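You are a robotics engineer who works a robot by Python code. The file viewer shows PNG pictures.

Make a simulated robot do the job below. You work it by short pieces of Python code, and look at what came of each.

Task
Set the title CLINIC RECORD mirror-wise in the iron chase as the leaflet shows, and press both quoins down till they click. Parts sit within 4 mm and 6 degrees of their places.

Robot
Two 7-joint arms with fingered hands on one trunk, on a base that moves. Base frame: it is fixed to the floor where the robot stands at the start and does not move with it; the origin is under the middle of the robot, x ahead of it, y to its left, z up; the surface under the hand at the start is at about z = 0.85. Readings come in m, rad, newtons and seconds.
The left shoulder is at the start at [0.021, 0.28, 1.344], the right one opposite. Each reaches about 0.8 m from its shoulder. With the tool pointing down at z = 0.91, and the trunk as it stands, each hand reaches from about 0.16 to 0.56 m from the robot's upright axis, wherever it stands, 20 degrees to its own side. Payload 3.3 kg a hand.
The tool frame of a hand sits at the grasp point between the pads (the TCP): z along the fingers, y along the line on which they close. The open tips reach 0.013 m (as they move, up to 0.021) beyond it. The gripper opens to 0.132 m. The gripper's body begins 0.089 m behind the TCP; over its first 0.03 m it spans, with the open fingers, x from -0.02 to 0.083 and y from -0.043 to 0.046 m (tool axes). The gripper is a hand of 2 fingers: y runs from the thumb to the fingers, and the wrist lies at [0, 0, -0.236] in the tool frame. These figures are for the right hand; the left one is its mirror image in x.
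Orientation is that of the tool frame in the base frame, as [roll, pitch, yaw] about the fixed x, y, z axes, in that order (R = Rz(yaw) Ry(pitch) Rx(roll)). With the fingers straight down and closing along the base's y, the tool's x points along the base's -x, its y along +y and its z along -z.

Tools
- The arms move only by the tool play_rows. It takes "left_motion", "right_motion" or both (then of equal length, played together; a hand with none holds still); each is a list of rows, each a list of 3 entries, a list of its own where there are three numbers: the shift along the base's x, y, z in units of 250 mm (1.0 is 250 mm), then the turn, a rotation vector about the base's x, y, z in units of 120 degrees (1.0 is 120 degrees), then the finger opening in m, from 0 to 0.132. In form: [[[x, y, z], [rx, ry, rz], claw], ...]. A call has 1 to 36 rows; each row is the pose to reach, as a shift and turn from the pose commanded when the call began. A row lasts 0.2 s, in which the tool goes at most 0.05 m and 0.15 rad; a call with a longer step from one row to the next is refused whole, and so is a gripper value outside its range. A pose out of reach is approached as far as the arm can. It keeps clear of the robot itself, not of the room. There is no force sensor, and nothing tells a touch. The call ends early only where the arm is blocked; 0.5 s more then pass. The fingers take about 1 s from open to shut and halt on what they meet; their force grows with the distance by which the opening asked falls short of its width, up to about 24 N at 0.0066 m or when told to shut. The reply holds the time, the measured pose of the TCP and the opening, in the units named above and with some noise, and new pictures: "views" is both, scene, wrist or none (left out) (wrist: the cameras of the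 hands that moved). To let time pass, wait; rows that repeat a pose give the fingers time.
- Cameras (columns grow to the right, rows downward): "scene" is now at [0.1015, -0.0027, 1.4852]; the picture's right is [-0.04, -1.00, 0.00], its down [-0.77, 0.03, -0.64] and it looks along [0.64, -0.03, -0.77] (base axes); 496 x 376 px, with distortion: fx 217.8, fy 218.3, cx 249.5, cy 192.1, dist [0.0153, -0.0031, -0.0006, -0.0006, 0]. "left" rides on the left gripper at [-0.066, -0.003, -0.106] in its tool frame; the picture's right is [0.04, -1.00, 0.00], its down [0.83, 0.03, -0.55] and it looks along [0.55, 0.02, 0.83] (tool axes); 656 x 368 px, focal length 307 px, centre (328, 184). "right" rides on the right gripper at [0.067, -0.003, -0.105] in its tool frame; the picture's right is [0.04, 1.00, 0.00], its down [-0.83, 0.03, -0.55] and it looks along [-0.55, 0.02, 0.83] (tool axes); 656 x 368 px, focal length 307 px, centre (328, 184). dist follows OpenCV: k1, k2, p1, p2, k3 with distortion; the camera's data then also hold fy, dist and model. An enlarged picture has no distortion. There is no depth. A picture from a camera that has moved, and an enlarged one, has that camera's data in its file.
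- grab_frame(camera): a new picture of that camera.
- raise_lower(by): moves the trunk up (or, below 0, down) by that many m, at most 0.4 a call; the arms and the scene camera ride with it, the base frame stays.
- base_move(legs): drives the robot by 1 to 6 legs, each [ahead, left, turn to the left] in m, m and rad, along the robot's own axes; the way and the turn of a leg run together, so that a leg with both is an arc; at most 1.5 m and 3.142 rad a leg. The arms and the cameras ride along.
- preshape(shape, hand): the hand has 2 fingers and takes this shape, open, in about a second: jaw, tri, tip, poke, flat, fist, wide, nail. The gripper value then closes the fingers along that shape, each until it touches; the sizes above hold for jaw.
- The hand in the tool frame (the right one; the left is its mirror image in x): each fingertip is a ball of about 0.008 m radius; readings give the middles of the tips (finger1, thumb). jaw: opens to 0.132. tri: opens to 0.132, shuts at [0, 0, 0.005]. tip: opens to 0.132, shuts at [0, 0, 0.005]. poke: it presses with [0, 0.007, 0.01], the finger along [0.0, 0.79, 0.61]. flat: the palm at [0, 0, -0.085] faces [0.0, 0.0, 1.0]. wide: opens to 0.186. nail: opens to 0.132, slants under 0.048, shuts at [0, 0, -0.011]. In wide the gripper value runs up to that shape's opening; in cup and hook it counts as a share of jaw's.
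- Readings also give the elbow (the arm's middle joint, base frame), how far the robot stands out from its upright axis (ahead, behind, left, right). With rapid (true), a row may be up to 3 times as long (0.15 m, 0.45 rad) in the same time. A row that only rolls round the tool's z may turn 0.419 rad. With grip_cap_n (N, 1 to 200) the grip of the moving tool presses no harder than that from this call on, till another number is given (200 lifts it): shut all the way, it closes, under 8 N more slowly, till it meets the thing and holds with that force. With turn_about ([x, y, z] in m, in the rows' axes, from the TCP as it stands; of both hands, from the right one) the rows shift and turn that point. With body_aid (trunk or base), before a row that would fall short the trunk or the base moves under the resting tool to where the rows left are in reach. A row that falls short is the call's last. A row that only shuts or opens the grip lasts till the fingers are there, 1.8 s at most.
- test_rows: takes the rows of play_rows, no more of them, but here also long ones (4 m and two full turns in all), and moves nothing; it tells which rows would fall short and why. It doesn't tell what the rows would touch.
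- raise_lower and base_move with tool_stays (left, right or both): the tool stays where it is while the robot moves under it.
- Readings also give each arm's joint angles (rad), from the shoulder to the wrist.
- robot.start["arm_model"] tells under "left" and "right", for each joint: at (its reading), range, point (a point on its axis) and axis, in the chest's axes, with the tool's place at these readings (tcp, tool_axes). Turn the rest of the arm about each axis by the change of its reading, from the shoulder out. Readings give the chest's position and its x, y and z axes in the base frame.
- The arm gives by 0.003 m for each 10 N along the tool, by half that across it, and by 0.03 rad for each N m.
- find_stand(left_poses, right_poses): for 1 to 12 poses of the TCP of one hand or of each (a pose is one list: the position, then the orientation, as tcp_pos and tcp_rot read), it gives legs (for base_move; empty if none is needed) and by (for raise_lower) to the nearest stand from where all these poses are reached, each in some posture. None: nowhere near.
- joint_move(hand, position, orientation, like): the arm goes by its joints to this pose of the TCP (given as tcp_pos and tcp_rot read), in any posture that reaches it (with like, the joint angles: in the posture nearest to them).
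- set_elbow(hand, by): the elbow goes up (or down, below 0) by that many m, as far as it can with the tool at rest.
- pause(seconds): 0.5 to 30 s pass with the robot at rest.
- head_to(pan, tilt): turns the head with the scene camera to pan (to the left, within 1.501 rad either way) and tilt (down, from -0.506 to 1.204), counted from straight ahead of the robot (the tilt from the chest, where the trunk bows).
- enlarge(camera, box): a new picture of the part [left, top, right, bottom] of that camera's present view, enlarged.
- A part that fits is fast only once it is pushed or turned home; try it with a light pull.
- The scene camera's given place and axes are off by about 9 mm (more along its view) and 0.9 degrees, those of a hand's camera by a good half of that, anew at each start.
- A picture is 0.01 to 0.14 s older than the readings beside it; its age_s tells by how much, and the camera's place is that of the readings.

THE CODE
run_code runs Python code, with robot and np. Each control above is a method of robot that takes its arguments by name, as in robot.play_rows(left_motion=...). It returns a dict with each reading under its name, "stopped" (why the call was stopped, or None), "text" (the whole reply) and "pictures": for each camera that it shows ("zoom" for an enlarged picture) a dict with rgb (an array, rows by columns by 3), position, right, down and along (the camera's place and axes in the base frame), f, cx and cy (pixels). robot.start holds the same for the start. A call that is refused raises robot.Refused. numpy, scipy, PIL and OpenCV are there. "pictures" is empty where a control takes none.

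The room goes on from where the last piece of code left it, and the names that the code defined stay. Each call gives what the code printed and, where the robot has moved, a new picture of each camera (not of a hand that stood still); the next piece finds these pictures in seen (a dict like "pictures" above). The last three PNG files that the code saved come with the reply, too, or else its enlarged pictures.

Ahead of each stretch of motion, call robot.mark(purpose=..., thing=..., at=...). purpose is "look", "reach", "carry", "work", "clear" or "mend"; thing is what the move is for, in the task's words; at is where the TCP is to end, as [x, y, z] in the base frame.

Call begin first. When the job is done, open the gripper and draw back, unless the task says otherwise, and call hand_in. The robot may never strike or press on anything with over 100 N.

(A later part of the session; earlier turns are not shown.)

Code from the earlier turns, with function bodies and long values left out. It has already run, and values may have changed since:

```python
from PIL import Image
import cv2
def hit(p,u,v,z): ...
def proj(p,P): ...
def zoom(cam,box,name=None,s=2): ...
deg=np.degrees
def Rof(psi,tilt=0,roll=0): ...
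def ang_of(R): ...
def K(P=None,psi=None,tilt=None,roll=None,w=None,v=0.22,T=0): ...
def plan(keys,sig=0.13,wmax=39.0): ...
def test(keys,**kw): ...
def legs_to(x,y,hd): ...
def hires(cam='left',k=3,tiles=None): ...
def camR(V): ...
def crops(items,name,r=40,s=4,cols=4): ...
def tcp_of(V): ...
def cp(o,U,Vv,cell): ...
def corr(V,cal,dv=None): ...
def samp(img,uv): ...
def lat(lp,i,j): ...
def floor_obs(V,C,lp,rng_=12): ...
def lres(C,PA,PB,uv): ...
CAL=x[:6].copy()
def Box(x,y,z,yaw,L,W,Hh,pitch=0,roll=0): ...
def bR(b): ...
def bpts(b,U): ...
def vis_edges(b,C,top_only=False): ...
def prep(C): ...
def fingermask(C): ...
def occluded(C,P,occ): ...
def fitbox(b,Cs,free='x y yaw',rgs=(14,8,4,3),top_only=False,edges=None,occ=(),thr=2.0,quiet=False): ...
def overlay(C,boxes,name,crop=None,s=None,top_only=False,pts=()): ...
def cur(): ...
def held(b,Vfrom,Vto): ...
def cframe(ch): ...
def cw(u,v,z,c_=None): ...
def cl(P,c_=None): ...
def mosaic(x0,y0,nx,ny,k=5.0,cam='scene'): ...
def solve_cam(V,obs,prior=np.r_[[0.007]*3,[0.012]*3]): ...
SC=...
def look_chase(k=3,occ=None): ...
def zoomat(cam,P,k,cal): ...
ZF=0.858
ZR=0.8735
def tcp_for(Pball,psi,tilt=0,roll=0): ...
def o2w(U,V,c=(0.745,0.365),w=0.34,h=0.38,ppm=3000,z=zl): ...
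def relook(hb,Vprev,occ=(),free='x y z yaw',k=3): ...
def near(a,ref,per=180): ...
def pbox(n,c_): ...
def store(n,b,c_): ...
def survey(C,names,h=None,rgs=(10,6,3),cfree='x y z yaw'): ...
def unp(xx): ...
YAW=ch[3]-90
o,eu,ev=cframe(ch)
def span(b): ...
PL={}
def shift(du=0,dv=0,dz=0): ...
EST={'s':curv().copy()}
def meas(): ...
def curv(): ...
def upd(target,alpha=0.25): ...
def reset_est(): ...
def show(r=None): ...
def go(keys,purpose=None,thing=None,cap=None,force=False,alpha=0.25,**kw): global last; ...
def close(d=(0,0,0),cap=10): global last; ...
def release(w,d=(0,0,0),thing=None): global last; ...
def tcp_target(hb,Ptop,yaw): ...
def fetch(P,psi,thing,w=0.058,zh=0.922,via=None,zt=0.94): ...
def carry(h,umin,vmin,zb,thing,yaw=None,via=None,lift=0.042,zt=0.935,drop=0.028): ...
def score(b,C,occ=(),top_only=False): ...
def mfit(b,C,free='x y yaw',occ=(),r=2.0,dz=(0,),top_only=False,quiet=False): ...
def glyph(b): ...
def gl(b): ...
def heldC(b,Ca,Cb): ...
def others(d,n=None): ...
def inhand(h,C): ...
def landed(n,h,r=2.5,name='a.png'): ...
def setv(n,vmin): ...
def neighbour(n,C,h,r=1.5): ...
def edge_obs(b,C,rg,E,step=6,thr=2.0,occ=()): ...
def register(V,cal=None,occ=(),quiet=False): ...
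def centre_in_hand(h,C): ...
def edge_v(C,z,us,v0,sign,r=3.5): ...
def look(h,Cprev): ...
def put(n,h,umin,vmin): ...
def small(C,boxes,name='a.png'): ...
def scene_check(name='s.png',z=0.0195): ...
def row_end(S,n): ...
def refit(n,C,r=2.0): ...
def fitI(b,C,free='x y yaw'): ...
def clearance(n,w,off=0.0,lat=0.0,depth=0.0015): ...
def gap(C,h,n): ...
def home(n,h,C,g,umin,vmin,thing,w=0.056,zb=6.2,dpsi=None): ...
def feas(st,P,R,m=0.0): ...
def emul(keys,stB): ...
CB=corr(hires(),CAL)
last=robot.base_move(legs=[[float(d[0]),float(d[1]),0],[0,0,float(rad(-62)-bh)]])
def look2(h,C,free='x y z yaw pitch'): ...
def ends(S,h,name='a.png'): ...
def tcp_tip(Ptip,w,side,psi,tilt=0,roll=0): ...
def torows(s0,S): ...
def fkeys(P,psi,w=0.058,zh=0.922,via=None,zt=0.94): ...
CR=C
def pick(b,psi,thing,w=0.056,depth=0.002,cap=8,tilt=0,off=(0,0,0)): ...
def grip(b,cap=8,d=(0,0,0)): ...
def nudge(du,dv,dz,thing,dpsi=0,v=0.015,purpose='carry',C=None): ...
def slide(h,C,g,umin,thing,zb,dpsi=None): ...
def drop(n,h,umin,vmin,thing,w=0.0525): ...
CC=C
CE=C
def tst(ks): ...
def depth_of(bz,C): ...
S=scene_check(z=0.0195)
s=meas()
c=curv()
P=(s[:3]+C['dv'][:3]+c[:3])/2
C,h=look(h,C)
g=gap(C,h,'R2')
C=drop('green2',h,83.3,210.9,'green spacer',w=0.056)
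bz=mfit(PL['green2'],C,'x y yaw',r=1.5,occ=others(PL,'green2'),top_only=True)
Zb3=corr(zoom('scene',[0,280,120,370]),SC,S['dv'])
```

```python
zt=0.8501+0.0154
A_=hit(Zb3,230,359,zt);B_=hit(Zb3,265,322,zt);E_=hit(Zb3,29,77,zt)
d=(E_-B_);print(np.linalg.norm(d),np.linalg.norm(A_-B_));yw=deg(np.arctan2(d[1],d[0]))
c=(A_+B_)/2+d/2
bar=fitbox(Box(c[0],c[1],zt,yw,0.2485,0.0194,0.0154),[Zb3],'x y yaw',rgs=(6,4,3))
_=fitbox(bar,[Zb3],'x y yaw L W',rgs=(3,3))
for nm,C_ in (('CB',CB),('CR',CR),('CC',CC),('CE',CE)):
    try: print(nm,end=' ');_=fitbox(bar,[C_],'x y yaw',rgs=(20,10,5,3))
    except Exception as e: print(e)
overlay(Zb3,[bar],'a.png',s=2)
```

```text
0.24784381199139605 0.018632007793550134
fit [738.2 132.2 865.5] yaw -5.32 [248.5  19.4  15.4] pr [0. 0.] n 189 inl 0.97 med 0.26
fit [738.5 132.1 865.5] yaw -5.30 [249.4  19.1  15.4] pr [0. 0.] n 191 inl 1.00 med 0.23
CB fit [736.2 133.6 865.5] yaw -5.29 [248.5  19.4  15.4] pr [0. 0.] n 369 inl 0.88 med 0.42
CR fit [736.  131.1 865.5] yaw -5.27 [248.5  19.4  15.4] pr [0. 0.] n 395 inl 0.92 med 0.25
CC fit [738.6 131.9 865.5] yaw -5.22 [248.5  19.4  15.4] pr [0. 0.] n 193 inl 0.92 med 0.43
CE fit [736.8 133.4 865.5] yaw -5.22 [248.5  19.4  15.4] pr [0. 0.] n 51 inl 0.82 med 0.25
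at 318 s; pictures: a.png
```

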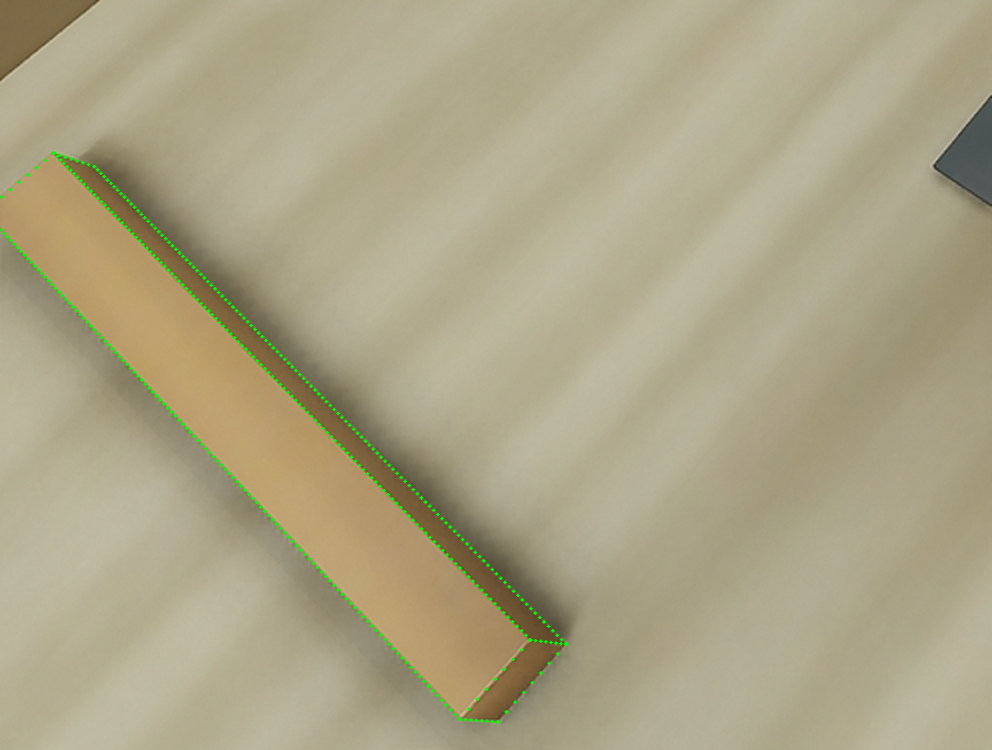

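```python
axb=bR(bar)[:,0];Gb=bar[:3]-axb*0.003
V,C=fetch(Gb,174.7,'wooden bar',w=0.034,zh=0.908,via=[0.58,-0.07,0.935])
b=fitbox(bar,[C],'x y yaw',rgs=(10,5,3));bz=fitbox(b,[C],'x y z yaw',rgs=(3,3));print(depth_of(b,C))
overlay(C,[b],'a.png')
S=scene_check(z=0.0154)
def edge_u(C,z,vs,u0,sign,r=2.5,wv=0.4):
    sm=prep(C);g=(sm[0]+sm[1]);us=np.arange(u0-r,u0+r,0.05);out=[]
    for v_ in vs:
        pr=np.mean([samp(g,proj(C,cw(0,v_+dv,z)+us[:,None]*eu/1000)) for dv in(-wv,0,wv)],0);d=pr[6:]-pr[:-6];d=abs(d) if sign==0 else sign*d;out.append((us[3:-3][d.argmax()],d.max()))
    return np.array(out).round(1)
print('near wall',edge_u(S,ZR,[5,30,80,125,170,220,240],155.3,0).tolist())
print('green1',edge_u(S,ZF+0.0154,[4,9,14],133.3,-1).tolist(),'green2',edge_u(S,ZF+0.0154,[214,220,226],133.5,-1).tolist())
print('letters',edge_u(S,ZF+0.0195,[25,50,62,83,94,117,126,148,156,175,183,206],133.3,-1,r=1.8)[:,0].tolist())
```

```text
15 rows: every row is in reach
t 322.2 P [0.7339 0.1313 0.9096] ang [174.51  -0.2   -0.02] width 0.0349 q [ 1.44  1.52 -2.05  1.88 -0.98 -0.18  1.31] stopped None
  off target [-1.33 -1.15  1.58] [-0.19 -0.2  -0.02]
fit [738.3 131.8 865.5] yaw -5.35 [248.5  19.4  15.4] pr [0. 0.] n 301 inl 0.91 med 0.24
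fit [738.5 131.8 865.3] yaw -5.35 [248.5  19.4  15.4] pr [0. 0.] n 303 inl 0.91 med 0.25
[  4.3   0.9 -39.1]
near wall [[155.0, 39.2], [155.1, 43.3], [155.1, 45.2], [155.1, 46.0], [155.1, 49.3], [155.2, 46.5], [155.1, 17.1]]
green1 [[132.9, 40.0], [132.8, 36.1], [132.8, 32.6]] green2 [[133.8, 35.8], [133.7, 38.3], [133.8, 34.3]]
letters [132.7, 132.6, 132.8, 132.8, 133.2, 133.0, 134.1, 133.9, 133.9, 133.9, 133.6, 133.5]
at 322 s; pictures: scene, left, a.png, s.png
```

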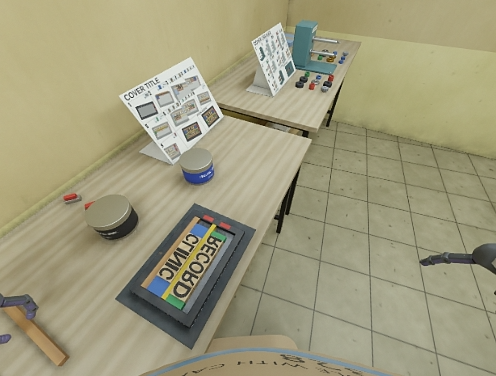

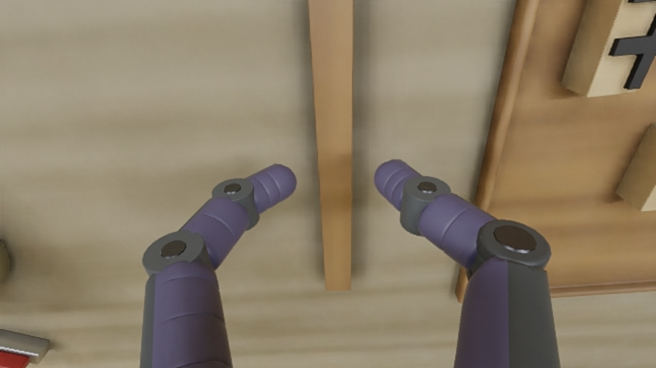

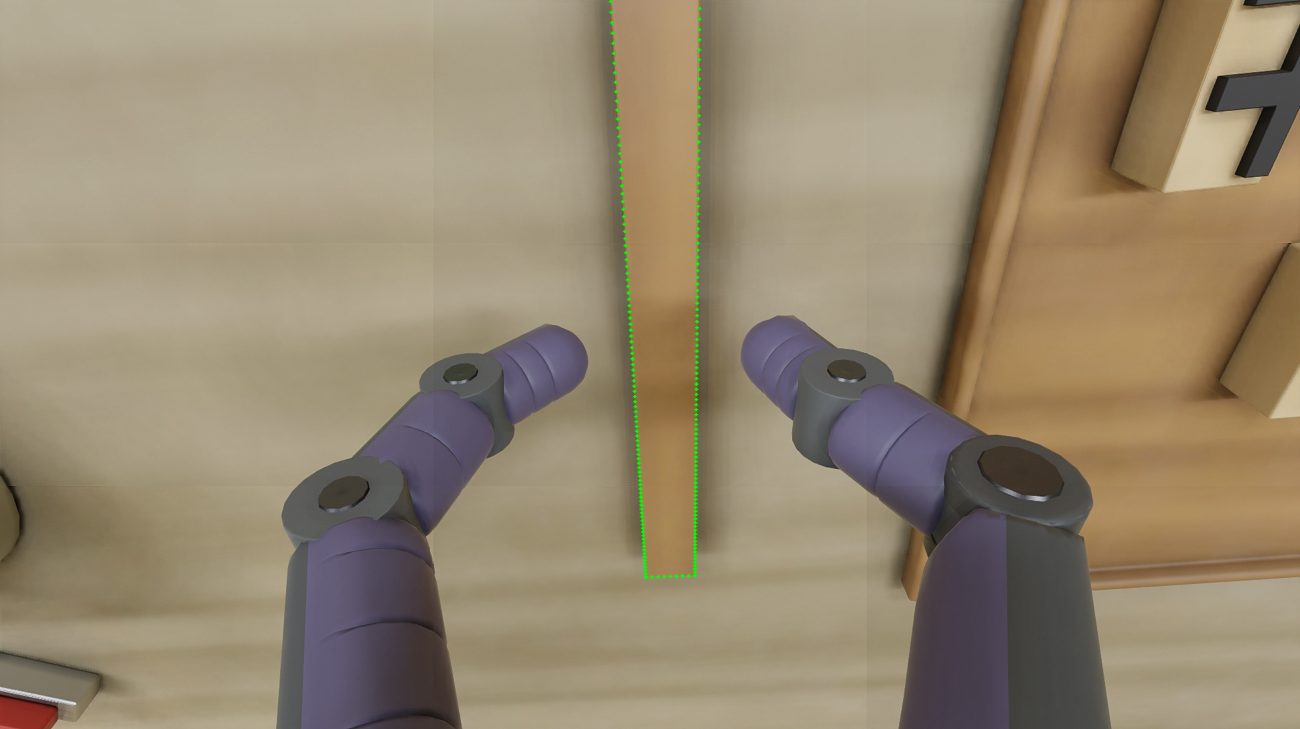

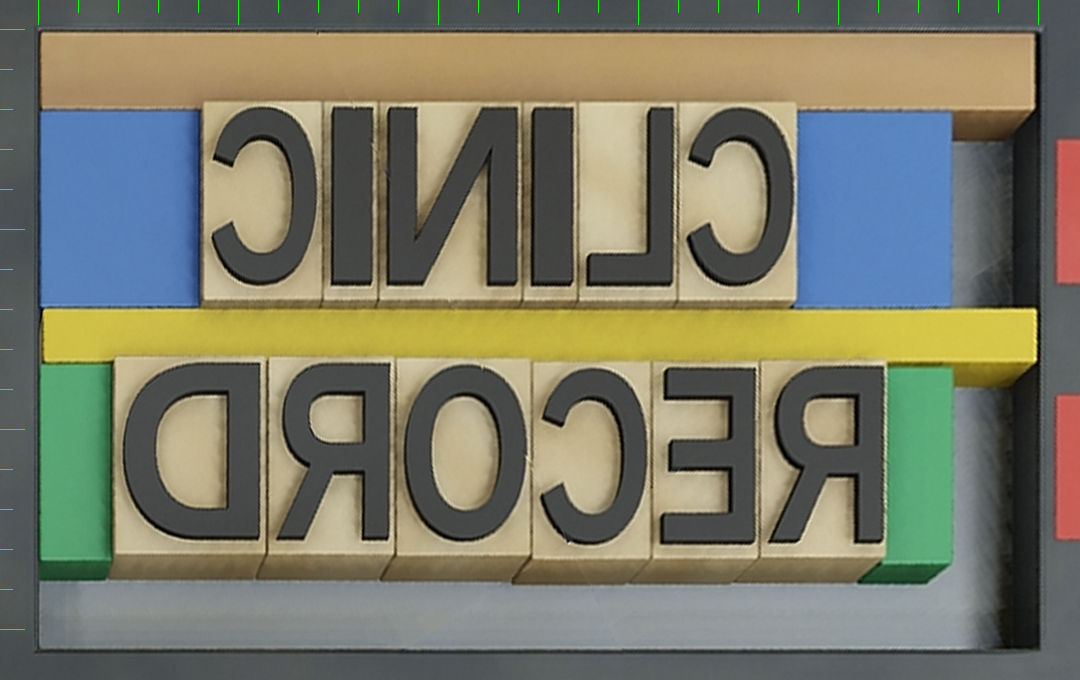

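```python
bar=b;Gb=bar[:3]-axb*0.0025;G=tcp_for(Gb-[0,0,0.0023],174.65)
go([K(G+[0,0,0.015],psi=174.65,v=0.09),K(G,v=0.05)],'reach','wooden bar')
V=hires();C=corr(V,CAL);bz=fitbox(bar,[C],'x y z yaw',rgs=(10,5,3,3));print(depth_of(bz,C))
b1=fitbox(bar,[C],'x y yaw',rgs=(10,5,3));print(depth_of(b1,C))
overlay(C,[bz],'a.png')
```

```text
5 rows: every row is in reach
t 323.6 P [0.7361 0.132  0.8687] ang [174.58  -0.24  -0.1 ] width 0.0349 q [ 1.31  1.42 -2.1   1.78 -0.8  -0.18  1.29] stopped None
  off target [ 0.32 -0.04  0.52] [-0.07 -0.2  -0.09]
fit [739.6 133.2 866.2] yaw -5.30 [248.5  19.4  15.4] pr [0. 0.] n 357 inl 0.94 med 0.27
[3.3 1.4 2.5]
fit [740.9 133.1 865.5] yaw -5.29 [248.5  19.4  15.4] pr [0. 0.] n 356 inl 0.85 med 0.50
[4.7 1.5 1.8]
at 324 s; pictures: scene, left, a.png
```

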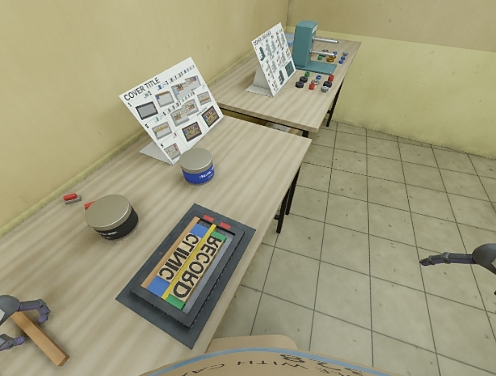

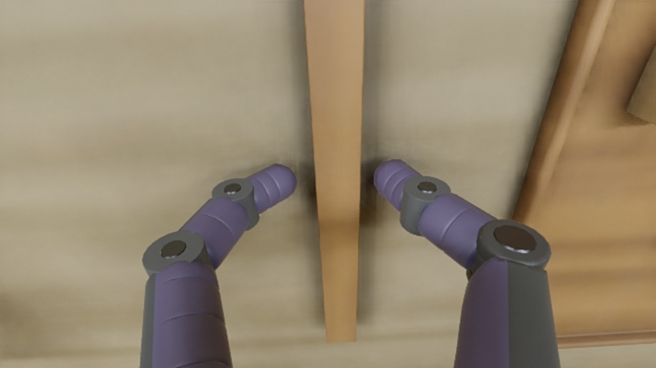

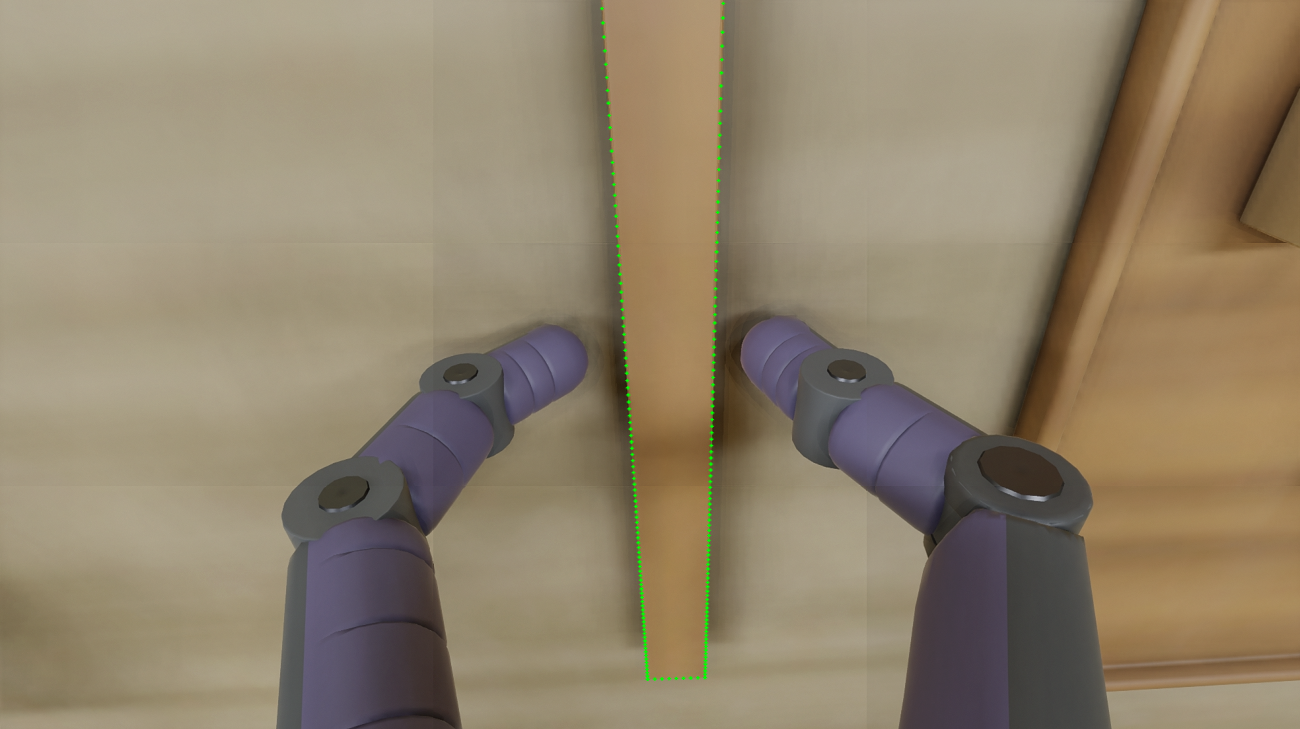

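```python
close(cap=12);V=hires();C=corr(V,CAL);h=centre_in_hand(bz,C);h=fitbox(h,[C],'x y z yaw',rgs=(6,4,3));print(depth_of(h,C))
assert 0.0125<last['left_width']<0.019
yaw=near(YAW+90,h[3]-87,180)
T,psi=tcp_target(h,cw(145.3,125.2,ZF+0.026+h[6]),yaw);s=curv();print(psi,T)
ks=[K(s[:3]+[0,0,0.02],v=0.06),K(s[:3]+[-0.005,-0.005,0.055],v=0.1),K([0.58,-0.03,0.93],psi=(s[3]+psi)/2,v=0.17),K(T+[0.004,0.004,0.028],psi=psi,v=0.15),K(T+[0,0,0.014],v=0.07),K(T,v=0.04)]
go(ks,'carry','wooden bar',sig=0.16,wmax=33)
C,S,h=look2(h,C);overlay(C,[h],'a.png');overlay(S,[h],'s.png',s=1.2);print(depth_of(h,C))
```

```text
t 325.1 P [0.7361 0.1319 0.8687] ang [174.57  -0.24  -0.06] width 0.0158 q [ 1.31  1.42 -2.1   1.78 -0.8  -0.18  1.29] stopped None
  off [ 0.25 -0.2   0.4 ]
fit [739.5 130.5 866.2] yaw -5.94 [248.5  19.4  15.4] pr [0. 0.] n 323 inl 0.89 med 0.26
[ 3.5 -1.1  2.5]
88.58606771433985 [ 0.4173 -0.1684  0.9019]
22 rows: every row is in reach
t 330.5 P [ 0.4175 -0.1671  0.9031] ang [88.51  0.17  0.19] width 0.0 q [ 1.43  0.08 -1.97  1.55 -1.15 -0.14  0.97] stopped None
  off target [0.27 1.29 1.23] [-0.08  0.31  0.22]
reg [ 0.2 -0.2 -0.6 -0.   0.4  0.6] [(101, 0.32), (85, 0.06), (51, 0.71)]
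held u 135.1..154.7 v -0.1..248.5 bottom 25.7..27.6 dyaw -0.04
fit [ 416.9 -169.4  897.3] yaw -92.11 [248.5  19.4  15.4] pr [ 1.64 -0.27] n 353 inl 0.77 med 0.32
u 134.5..154.8 v -2.0..246.9 bottom 20.3..27.5 dyaw -0.19 [2.1 0.8 0.2]
[ 2.1 -0.8 -0.1]
at 331 s; pictures: scene, left, a.png, s.png
```

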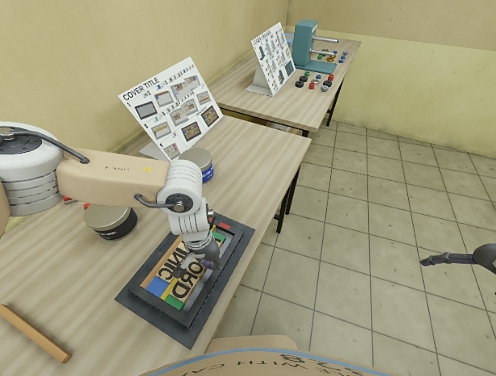

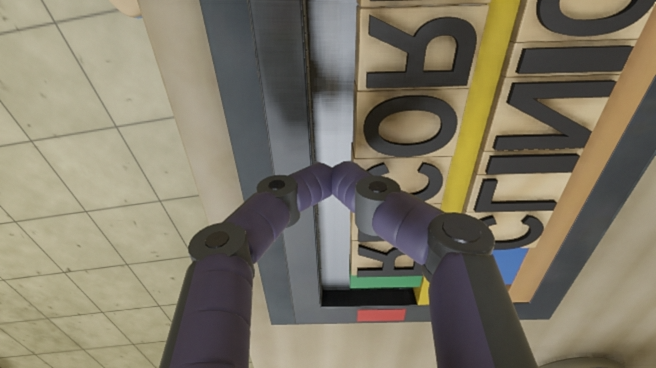

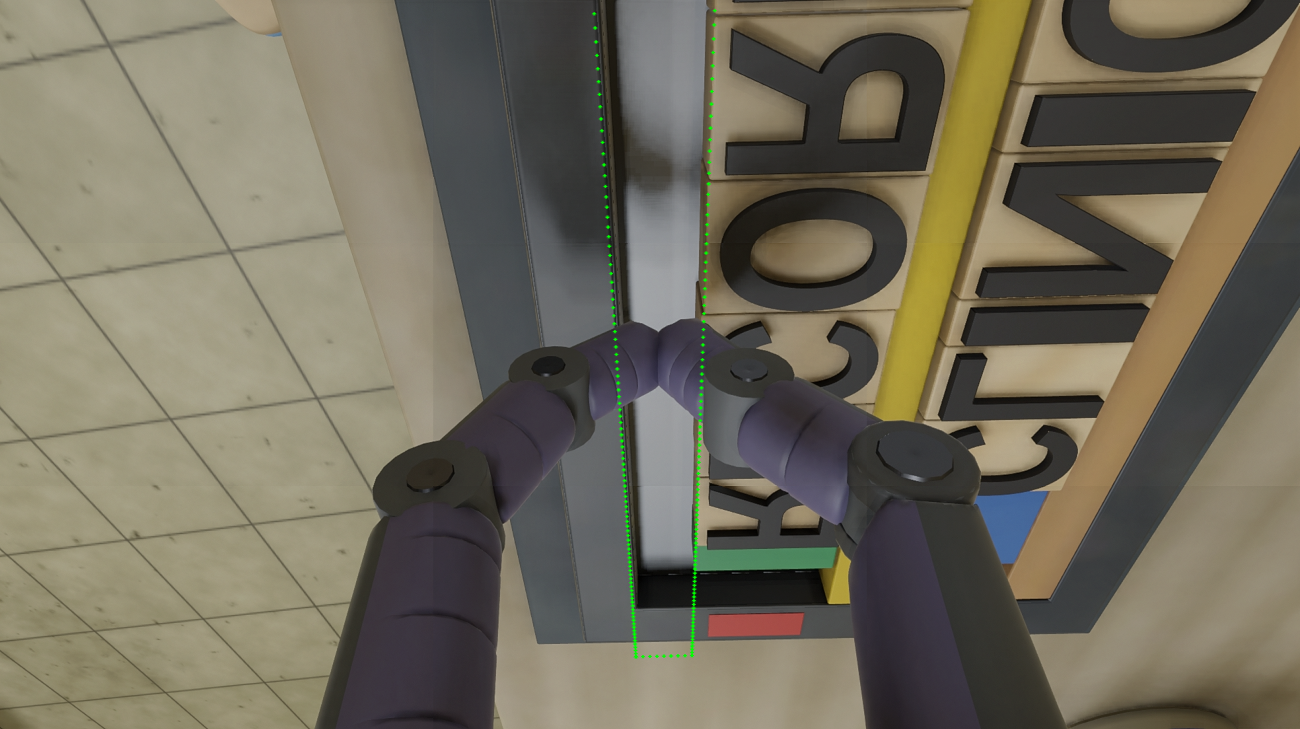

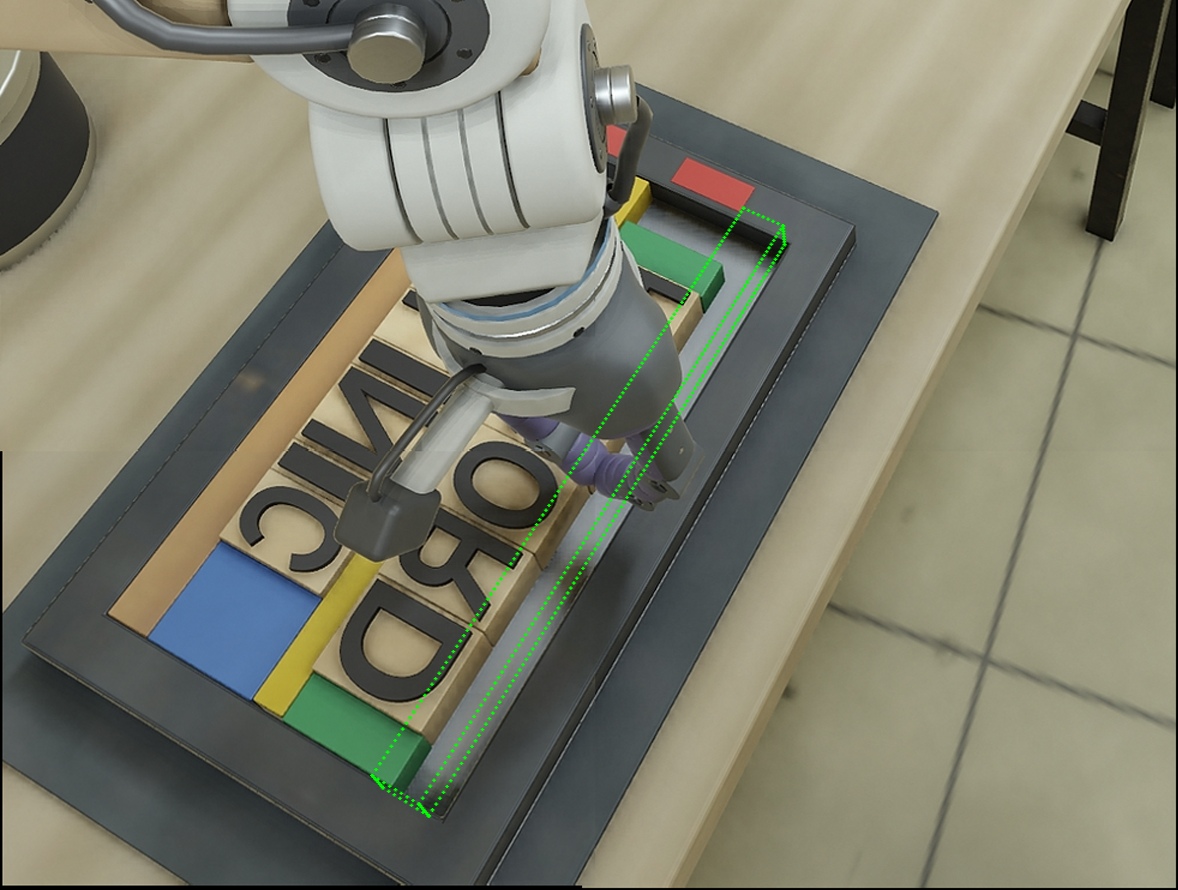

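```python
Cg2=corr(V,CAL)
Image.fromarray(V['rgb'].astype(np.uint8)[330:760,640:1380]).resize((1332,774)).save('a.png')
Zb4=corr(zoom('scene',[0,280,120,370]),SC,S['dv'])
Image.fromarray(Zb4['rgb'].astype(np.uint8)).resize((992,750)).save('z.png')
print(last['left_fingertips'],last['left_width'])
```

```text
[[0.0004, 0.006, 0.0053], [-0.0001, -0.0041, 0.0051]] 0.0
at 331 s; pictures: a.png, z.png
```

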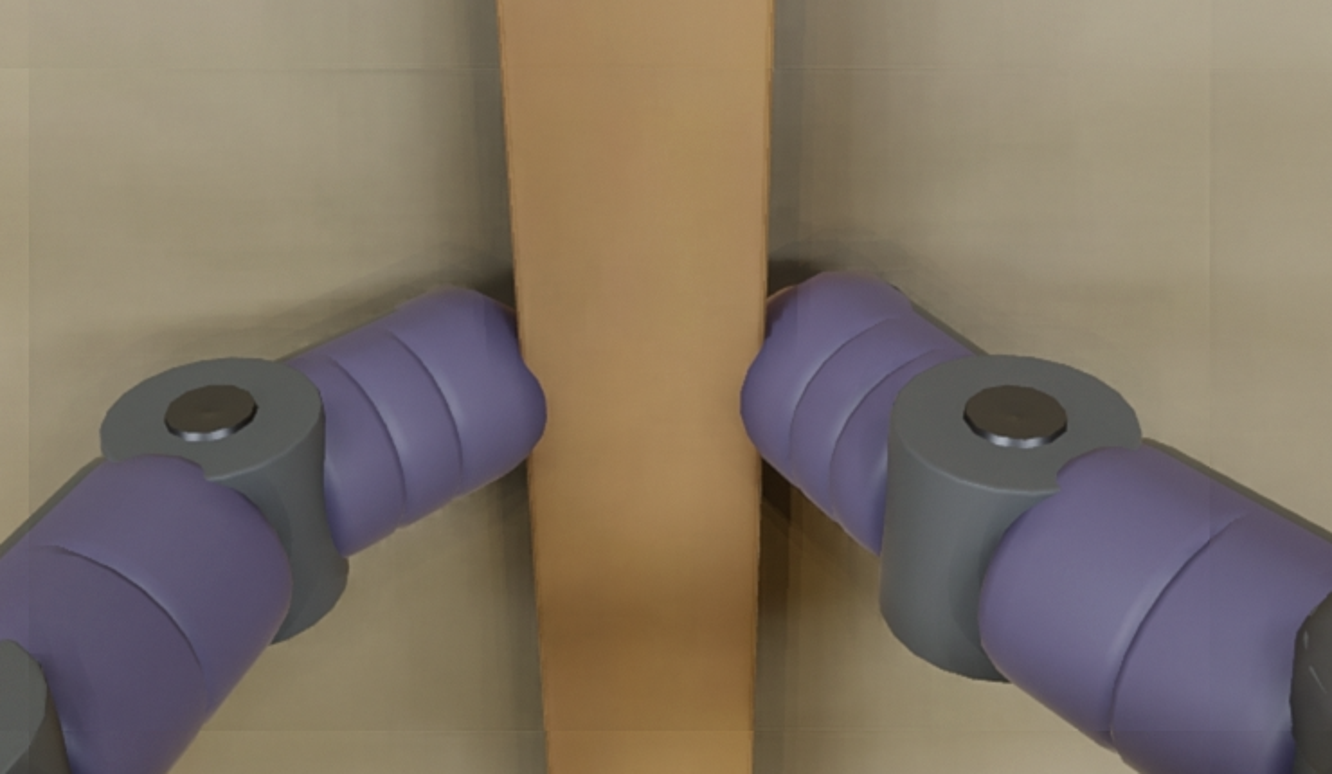

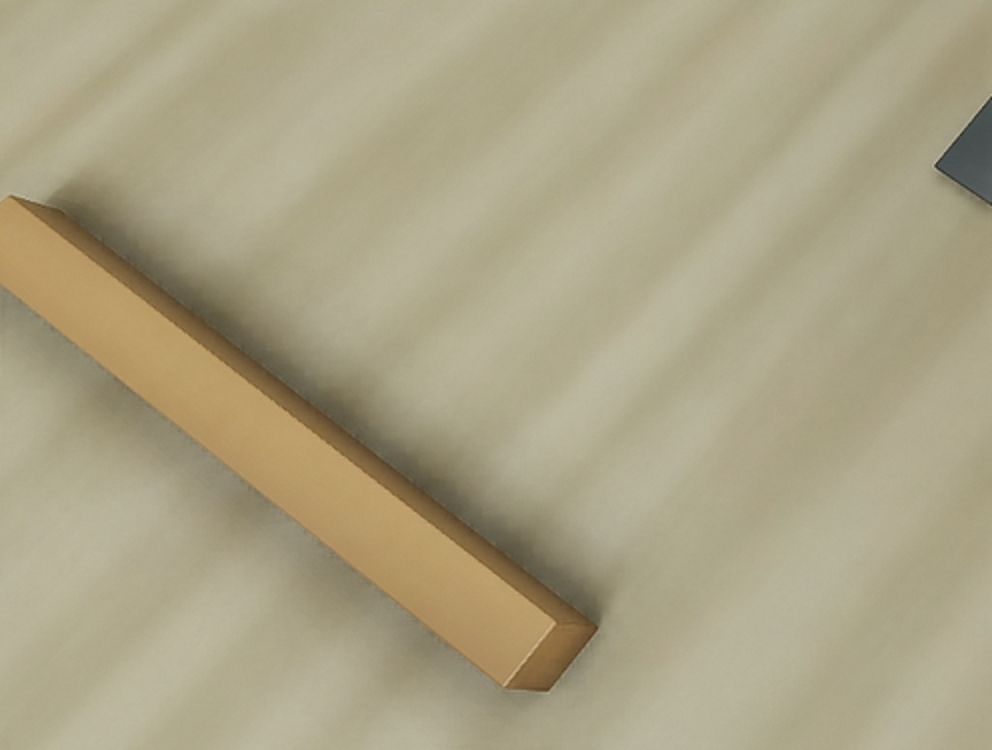

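```python
res={}
for nm,(W_,H_) in dict(flat=(0.0194,0.0154),side=(0.0154,0.0194)).items():
    zt=0.8501+H_
    A_=hit(Zb4,503/2,686/2,zt);B_=hit(Zb4,555/2,623/2,zt);E_=hit(Zb4,11/2,195/2,zt)
    d=(E_-B_);print(nm,np.linalg.norm(d),np.linalg.norm(A_-B_));yw=deg(np.arctan2(d[1],d[0]));c=(A_+B_)/2+d/2
    b1=fitbox(Box(c[0],c[1],zt,yw,0.2485,W_,H_),[Zb4],'x y yaw',rgs=(6,4,3));res[nm]=b1
    _=fitbox(b1,[Zb4],'x y yaw L W',rgs=(3,3))
overlay(Zb4,[res['flat']],'a.png',s=2);overlay(Zb4,[res['side']],'b.png',s=2)
```

```text
flat 0.2497038299088512 0.015124872696246088
fit [735.2 136.6 865.5] yaw -0.92 [248.5  19.4  15.4] pr [0. 0.] n 127 inl 0.83 med 0.31
fit [737.4 136.5 865.5] yaw -0.92 [252.9  19.4  15.4] pr [0. 0.] n 131 inl 0.92 med 0.28
side 0.24808707303959154 0.015026943714390815
fit [732.9 133.6 869.5] yaw -0.96 [248.5  15.4  19.4] pr [0. 0.] n 183 inl 1.00 med 0.24
fit [733.6 133.6 869.5] yaw -0.96 [249.9  15.4  19.4] pr [0. 0.] n 185 inl 0.99 med 0.22
at 331 s; pictures: a.png, b.png
```

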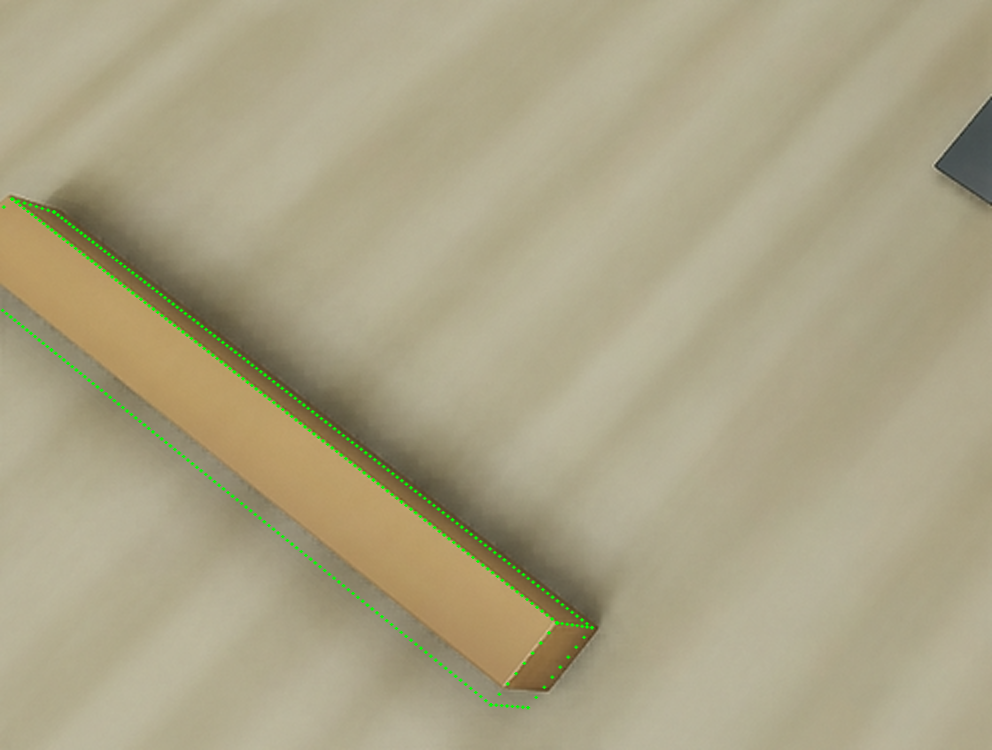

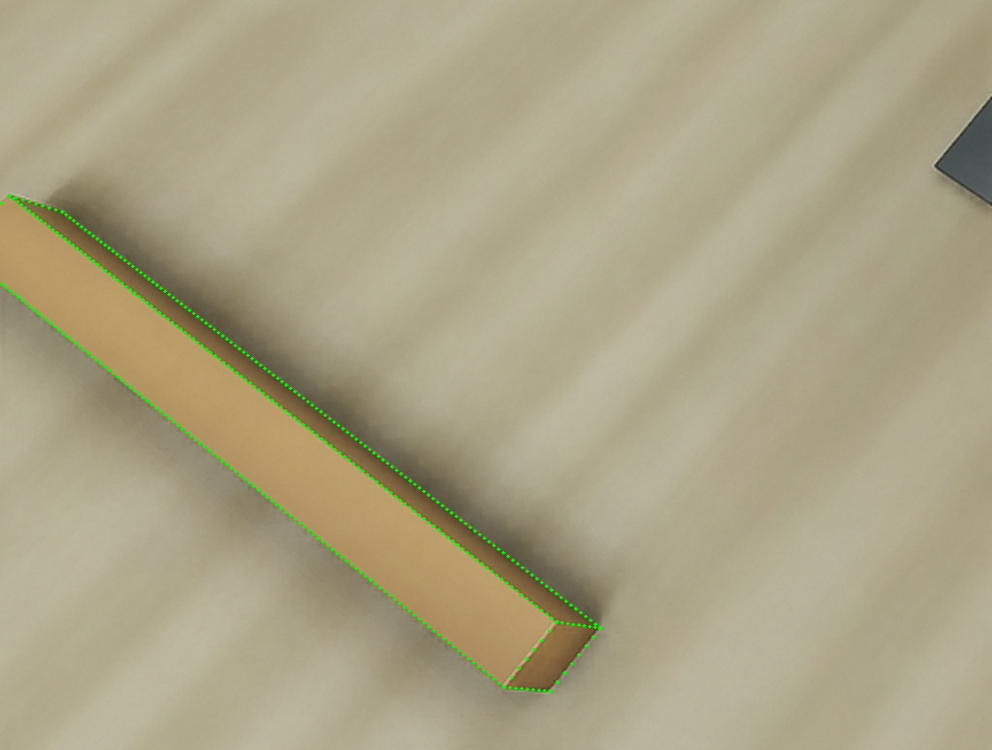

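```python
barS=res['side']
def face(C,b,which,ppm=4,rw=12):
    n=int(b[4]*1000*ppm);t=np.linspace(-0.5,0.5,n);m=80;s_=np.linspace(0,1,m)
    T_,S_=np.meshgrid(t,s_)
    if which=='top':U=np.stack([T_,0.5-S_,np.ones_like(T_)],-1)
    elif which=='+y':U=np.stack([T_,0.5+0*T_,S_],-1)
    else:U=np.stack([T_,-0.5+0*T_,1-S_],-1)
    P=bpts(b,U.reshape(-1,3));uv=proj(C,P).astype(np.float32)-0.5;uv[((P-C['position'])@C['along'])<0.01]=-99
    return cv2.remap(C['rgb'].astype(np.uint8),uv[:,0].reshape(T_.shape),uv[:,1].reshape(T_.shape),cv2.INTER_CUBIC)
def enh(im,g=7):
    f=cv2.GaussianBlur(im.astype(np.float32),(0,0),2);m=(im.sum(2)>30)[10:70]
    mu=np.median(f[10:70][m],0);return np.clip(128+(f/mu-1)*128*g,0,255).astype(np.uint8)
b_=Box(0.7382,0.1322,0.8655,-5.3,0.2485,0.0194,0.0154)
bB=fitbox(b_,[CB],'x y yaw',rgs=(20,10,5,3),quiet=True);bRr=fitbox(b_,[CR],'x y yaw',rgs=(20,10,5,3),quiet=True)
ims=[face(Zb3,b_,'top'),face(CB,bB,'top'),face(CR,bRr,'top'),face(CB,bB,'-y'),face(Zb3,b_,'-y'),face(CR,bRr,'+y'),face(Zb4,barS,'top'),face(Zb4,barS,'-y')]
nm=['old top scene','old top CB','old top CR','old -y CB','old -y scene','old +y CR','new top','new -y']
out=[]
for im,t in zip(ims,nm):
    e=enh(im).copy();cv2.putText(e,t,(4,16),0,0.5,(255,0,0),1);out+=[e,np.zeros((6,e.shape[1],3),np.uint8)]
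Image.fromarray(np.vstack(out)).save('a.png')
```

```text
at 331 s; pictures: a.png
```

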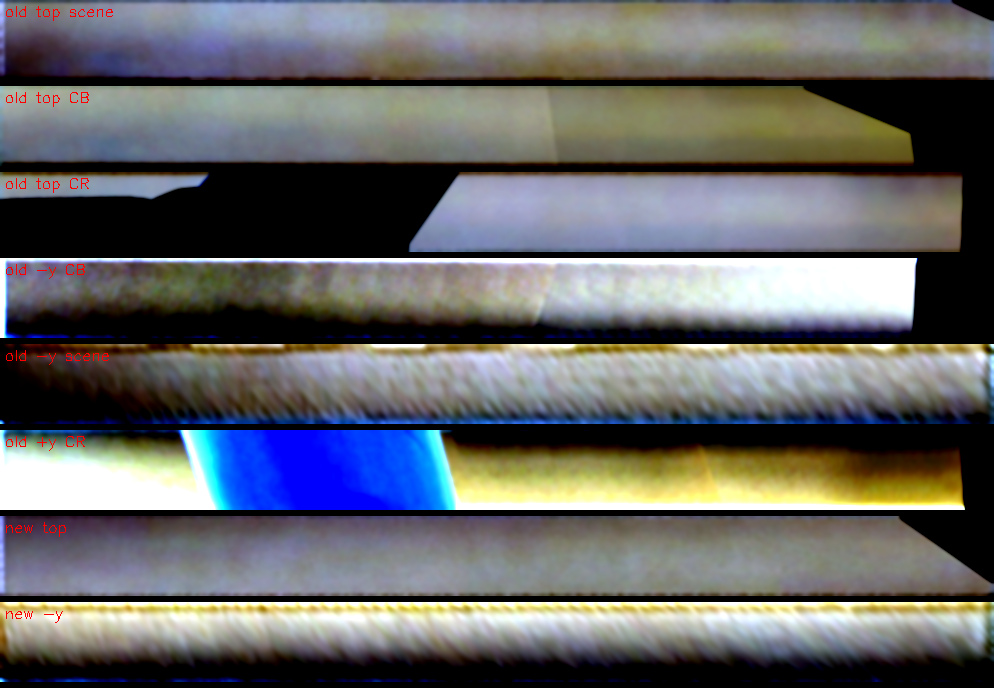

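```python
axb=bR(barS)[:,0];ayb=bR(barS)[:,1];psi=barS[3]+180;w=0.034
def tcp_push(b,x,z):  # pushing ball centre: x ahead of the pivot edge, z over the table
    O=b[:3]-bR(b)[:,1]*b[5]/2;O[2]=0.8501
    return O-bR(b)[:,1]*(x/1000+w/2+0.008)+[0,0,z/1000+0.005]
s=curv();A=tcp_push(barS,-28,15)
go([K(s[:3]+[0.005,0.005,0.02],v=0.1),K([0.58,-0.03,0.935],psi=(s[3]+psi)/2,w=w),K(A+[0,0,0.045],psi=psi),K(A+[0,0,0.028],v=0.1)],'mend','wooden bar')
V=hires();C=corr(V,CAL);b=fitbox(barS,[C],'x y yaw',rgs=(10,5,3));bz=fitbox(b,[C],'x y z yaw',rgs=(3,3));print(depth_of(b,C))
overlay(C,[b],'a.png')
```

```text
15 rows: every row is in reach
t 334.5 P [0.7323 0.1253 0.8979] ang [178.79  -0.11  -0.19] width 0.0339 q [ 1.31  1.48 -1.96  1.86 -0.95 -0.19  1.39] stopped None
  off target [-0.52 -3.6  -0.23] [-0.25 -0.05 -0.21]
fit [732.7 132.8 869.5] yaw -1.08 [248.5  15.4  19.4] pr [0. 0.] n 463 inl 0.56 med 0.83
fit [728.9 132.8 872.2] yaw -1.08 [248.5  15.4  19.4] pr [0. 0.] n 463 inl 0.68 med 0.67
[  0.2   7.5 -23.4]
at 335 s; pictures: scene, left, a.png
```

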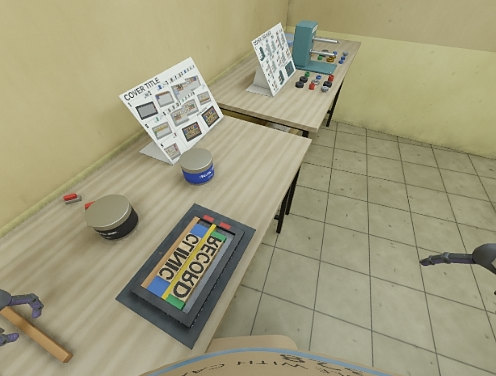

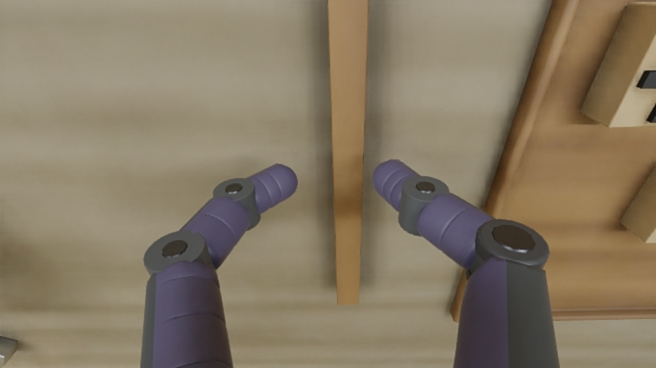

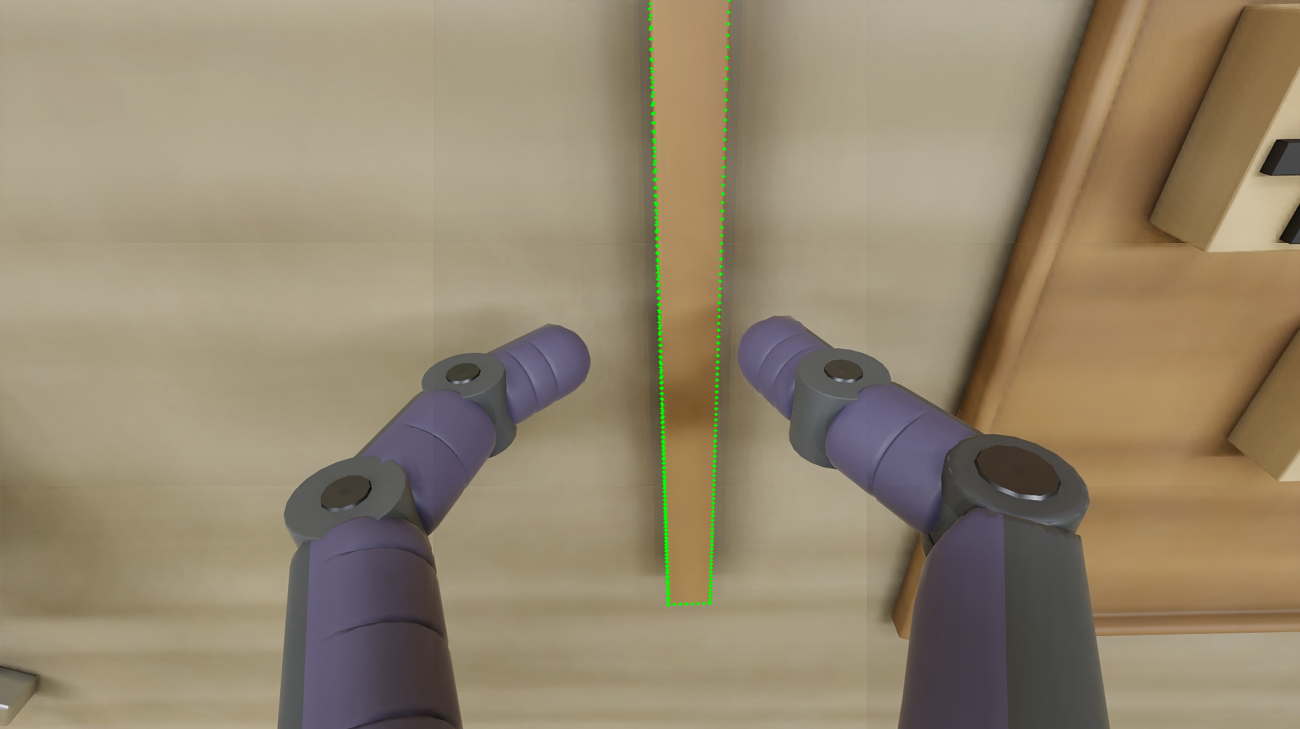

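```python
barS=b;EST['s'][:3]=0.25*EST['s'][:3]+0.75*meas()[:3];psi=barS[3]+180
go([K(tcp_push(barS,-28.5,28),psi=psi,v=0.07),K(tcp_push(barS,-28,14.5),v=0.05),K(tcp_push(barS,-23.8,14.5),v=0.025),K(tcp_push(barS,-9.4,25.3),v=0.025),K(tcp_push(barS,0,26.8),v=0.025)],'mend','wooden bar',sig=0.07)
V=hires();C=corr(V,CAL)
b0=barS.copy();b0[:3]-=bR(barS)[:,1]*0.0174;b0[2]=0.8655;b0[5:7]=[0.0194,0.0154]
Zb5=corr(zoom('scene',[0,280,120,370]),SC,S['dv'])
b=fitbox(b0,[C],'x y yaw',rgs=(20,10,5,3));bz=fitbox(b,[C],'x y z yaw',rgs=(3,3));print(depth_of(b,C))
bs=fitbox(b,[Zb5],'x y yaw',rgs=(6,4,3))
overlay(C,[b],'a.png');overlay(Zb5,[bs],'b.png',s=2)
```

```text
10 rows: every row is in reach
t 337.5 P [0.733  0.1019 0.8819] ang [178.79  -0.14  -0.11] width 0.0339 q [ 1.4   1.37 -2.1   1.8  -0.89 -0.18  1.44] stopped None
  off target [0.88 1.81 0.04] [-0.13 -0.07 -0.08]
fit [733.5 113.1 865.5] yaw -1.48 [248.5  19.4  15.4] pr [0. 0.] n 453 inl 0.77 med 0.55
fit [732.7 113.1 866. ] yaw -1.48 [248.5  19.4  15.4] pr [0. 0.] n 463 inl 0.71 med 0.44
[  0.2  11.2 -11.4]
fit [732.2 113.3 865.5] yaw -1.41 [248.5  19.4  15.4] pr [0. 0.] n 171 inl 0.96 med 0.26
at 338 s; pictures: scene, left, a.png, b.png
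```

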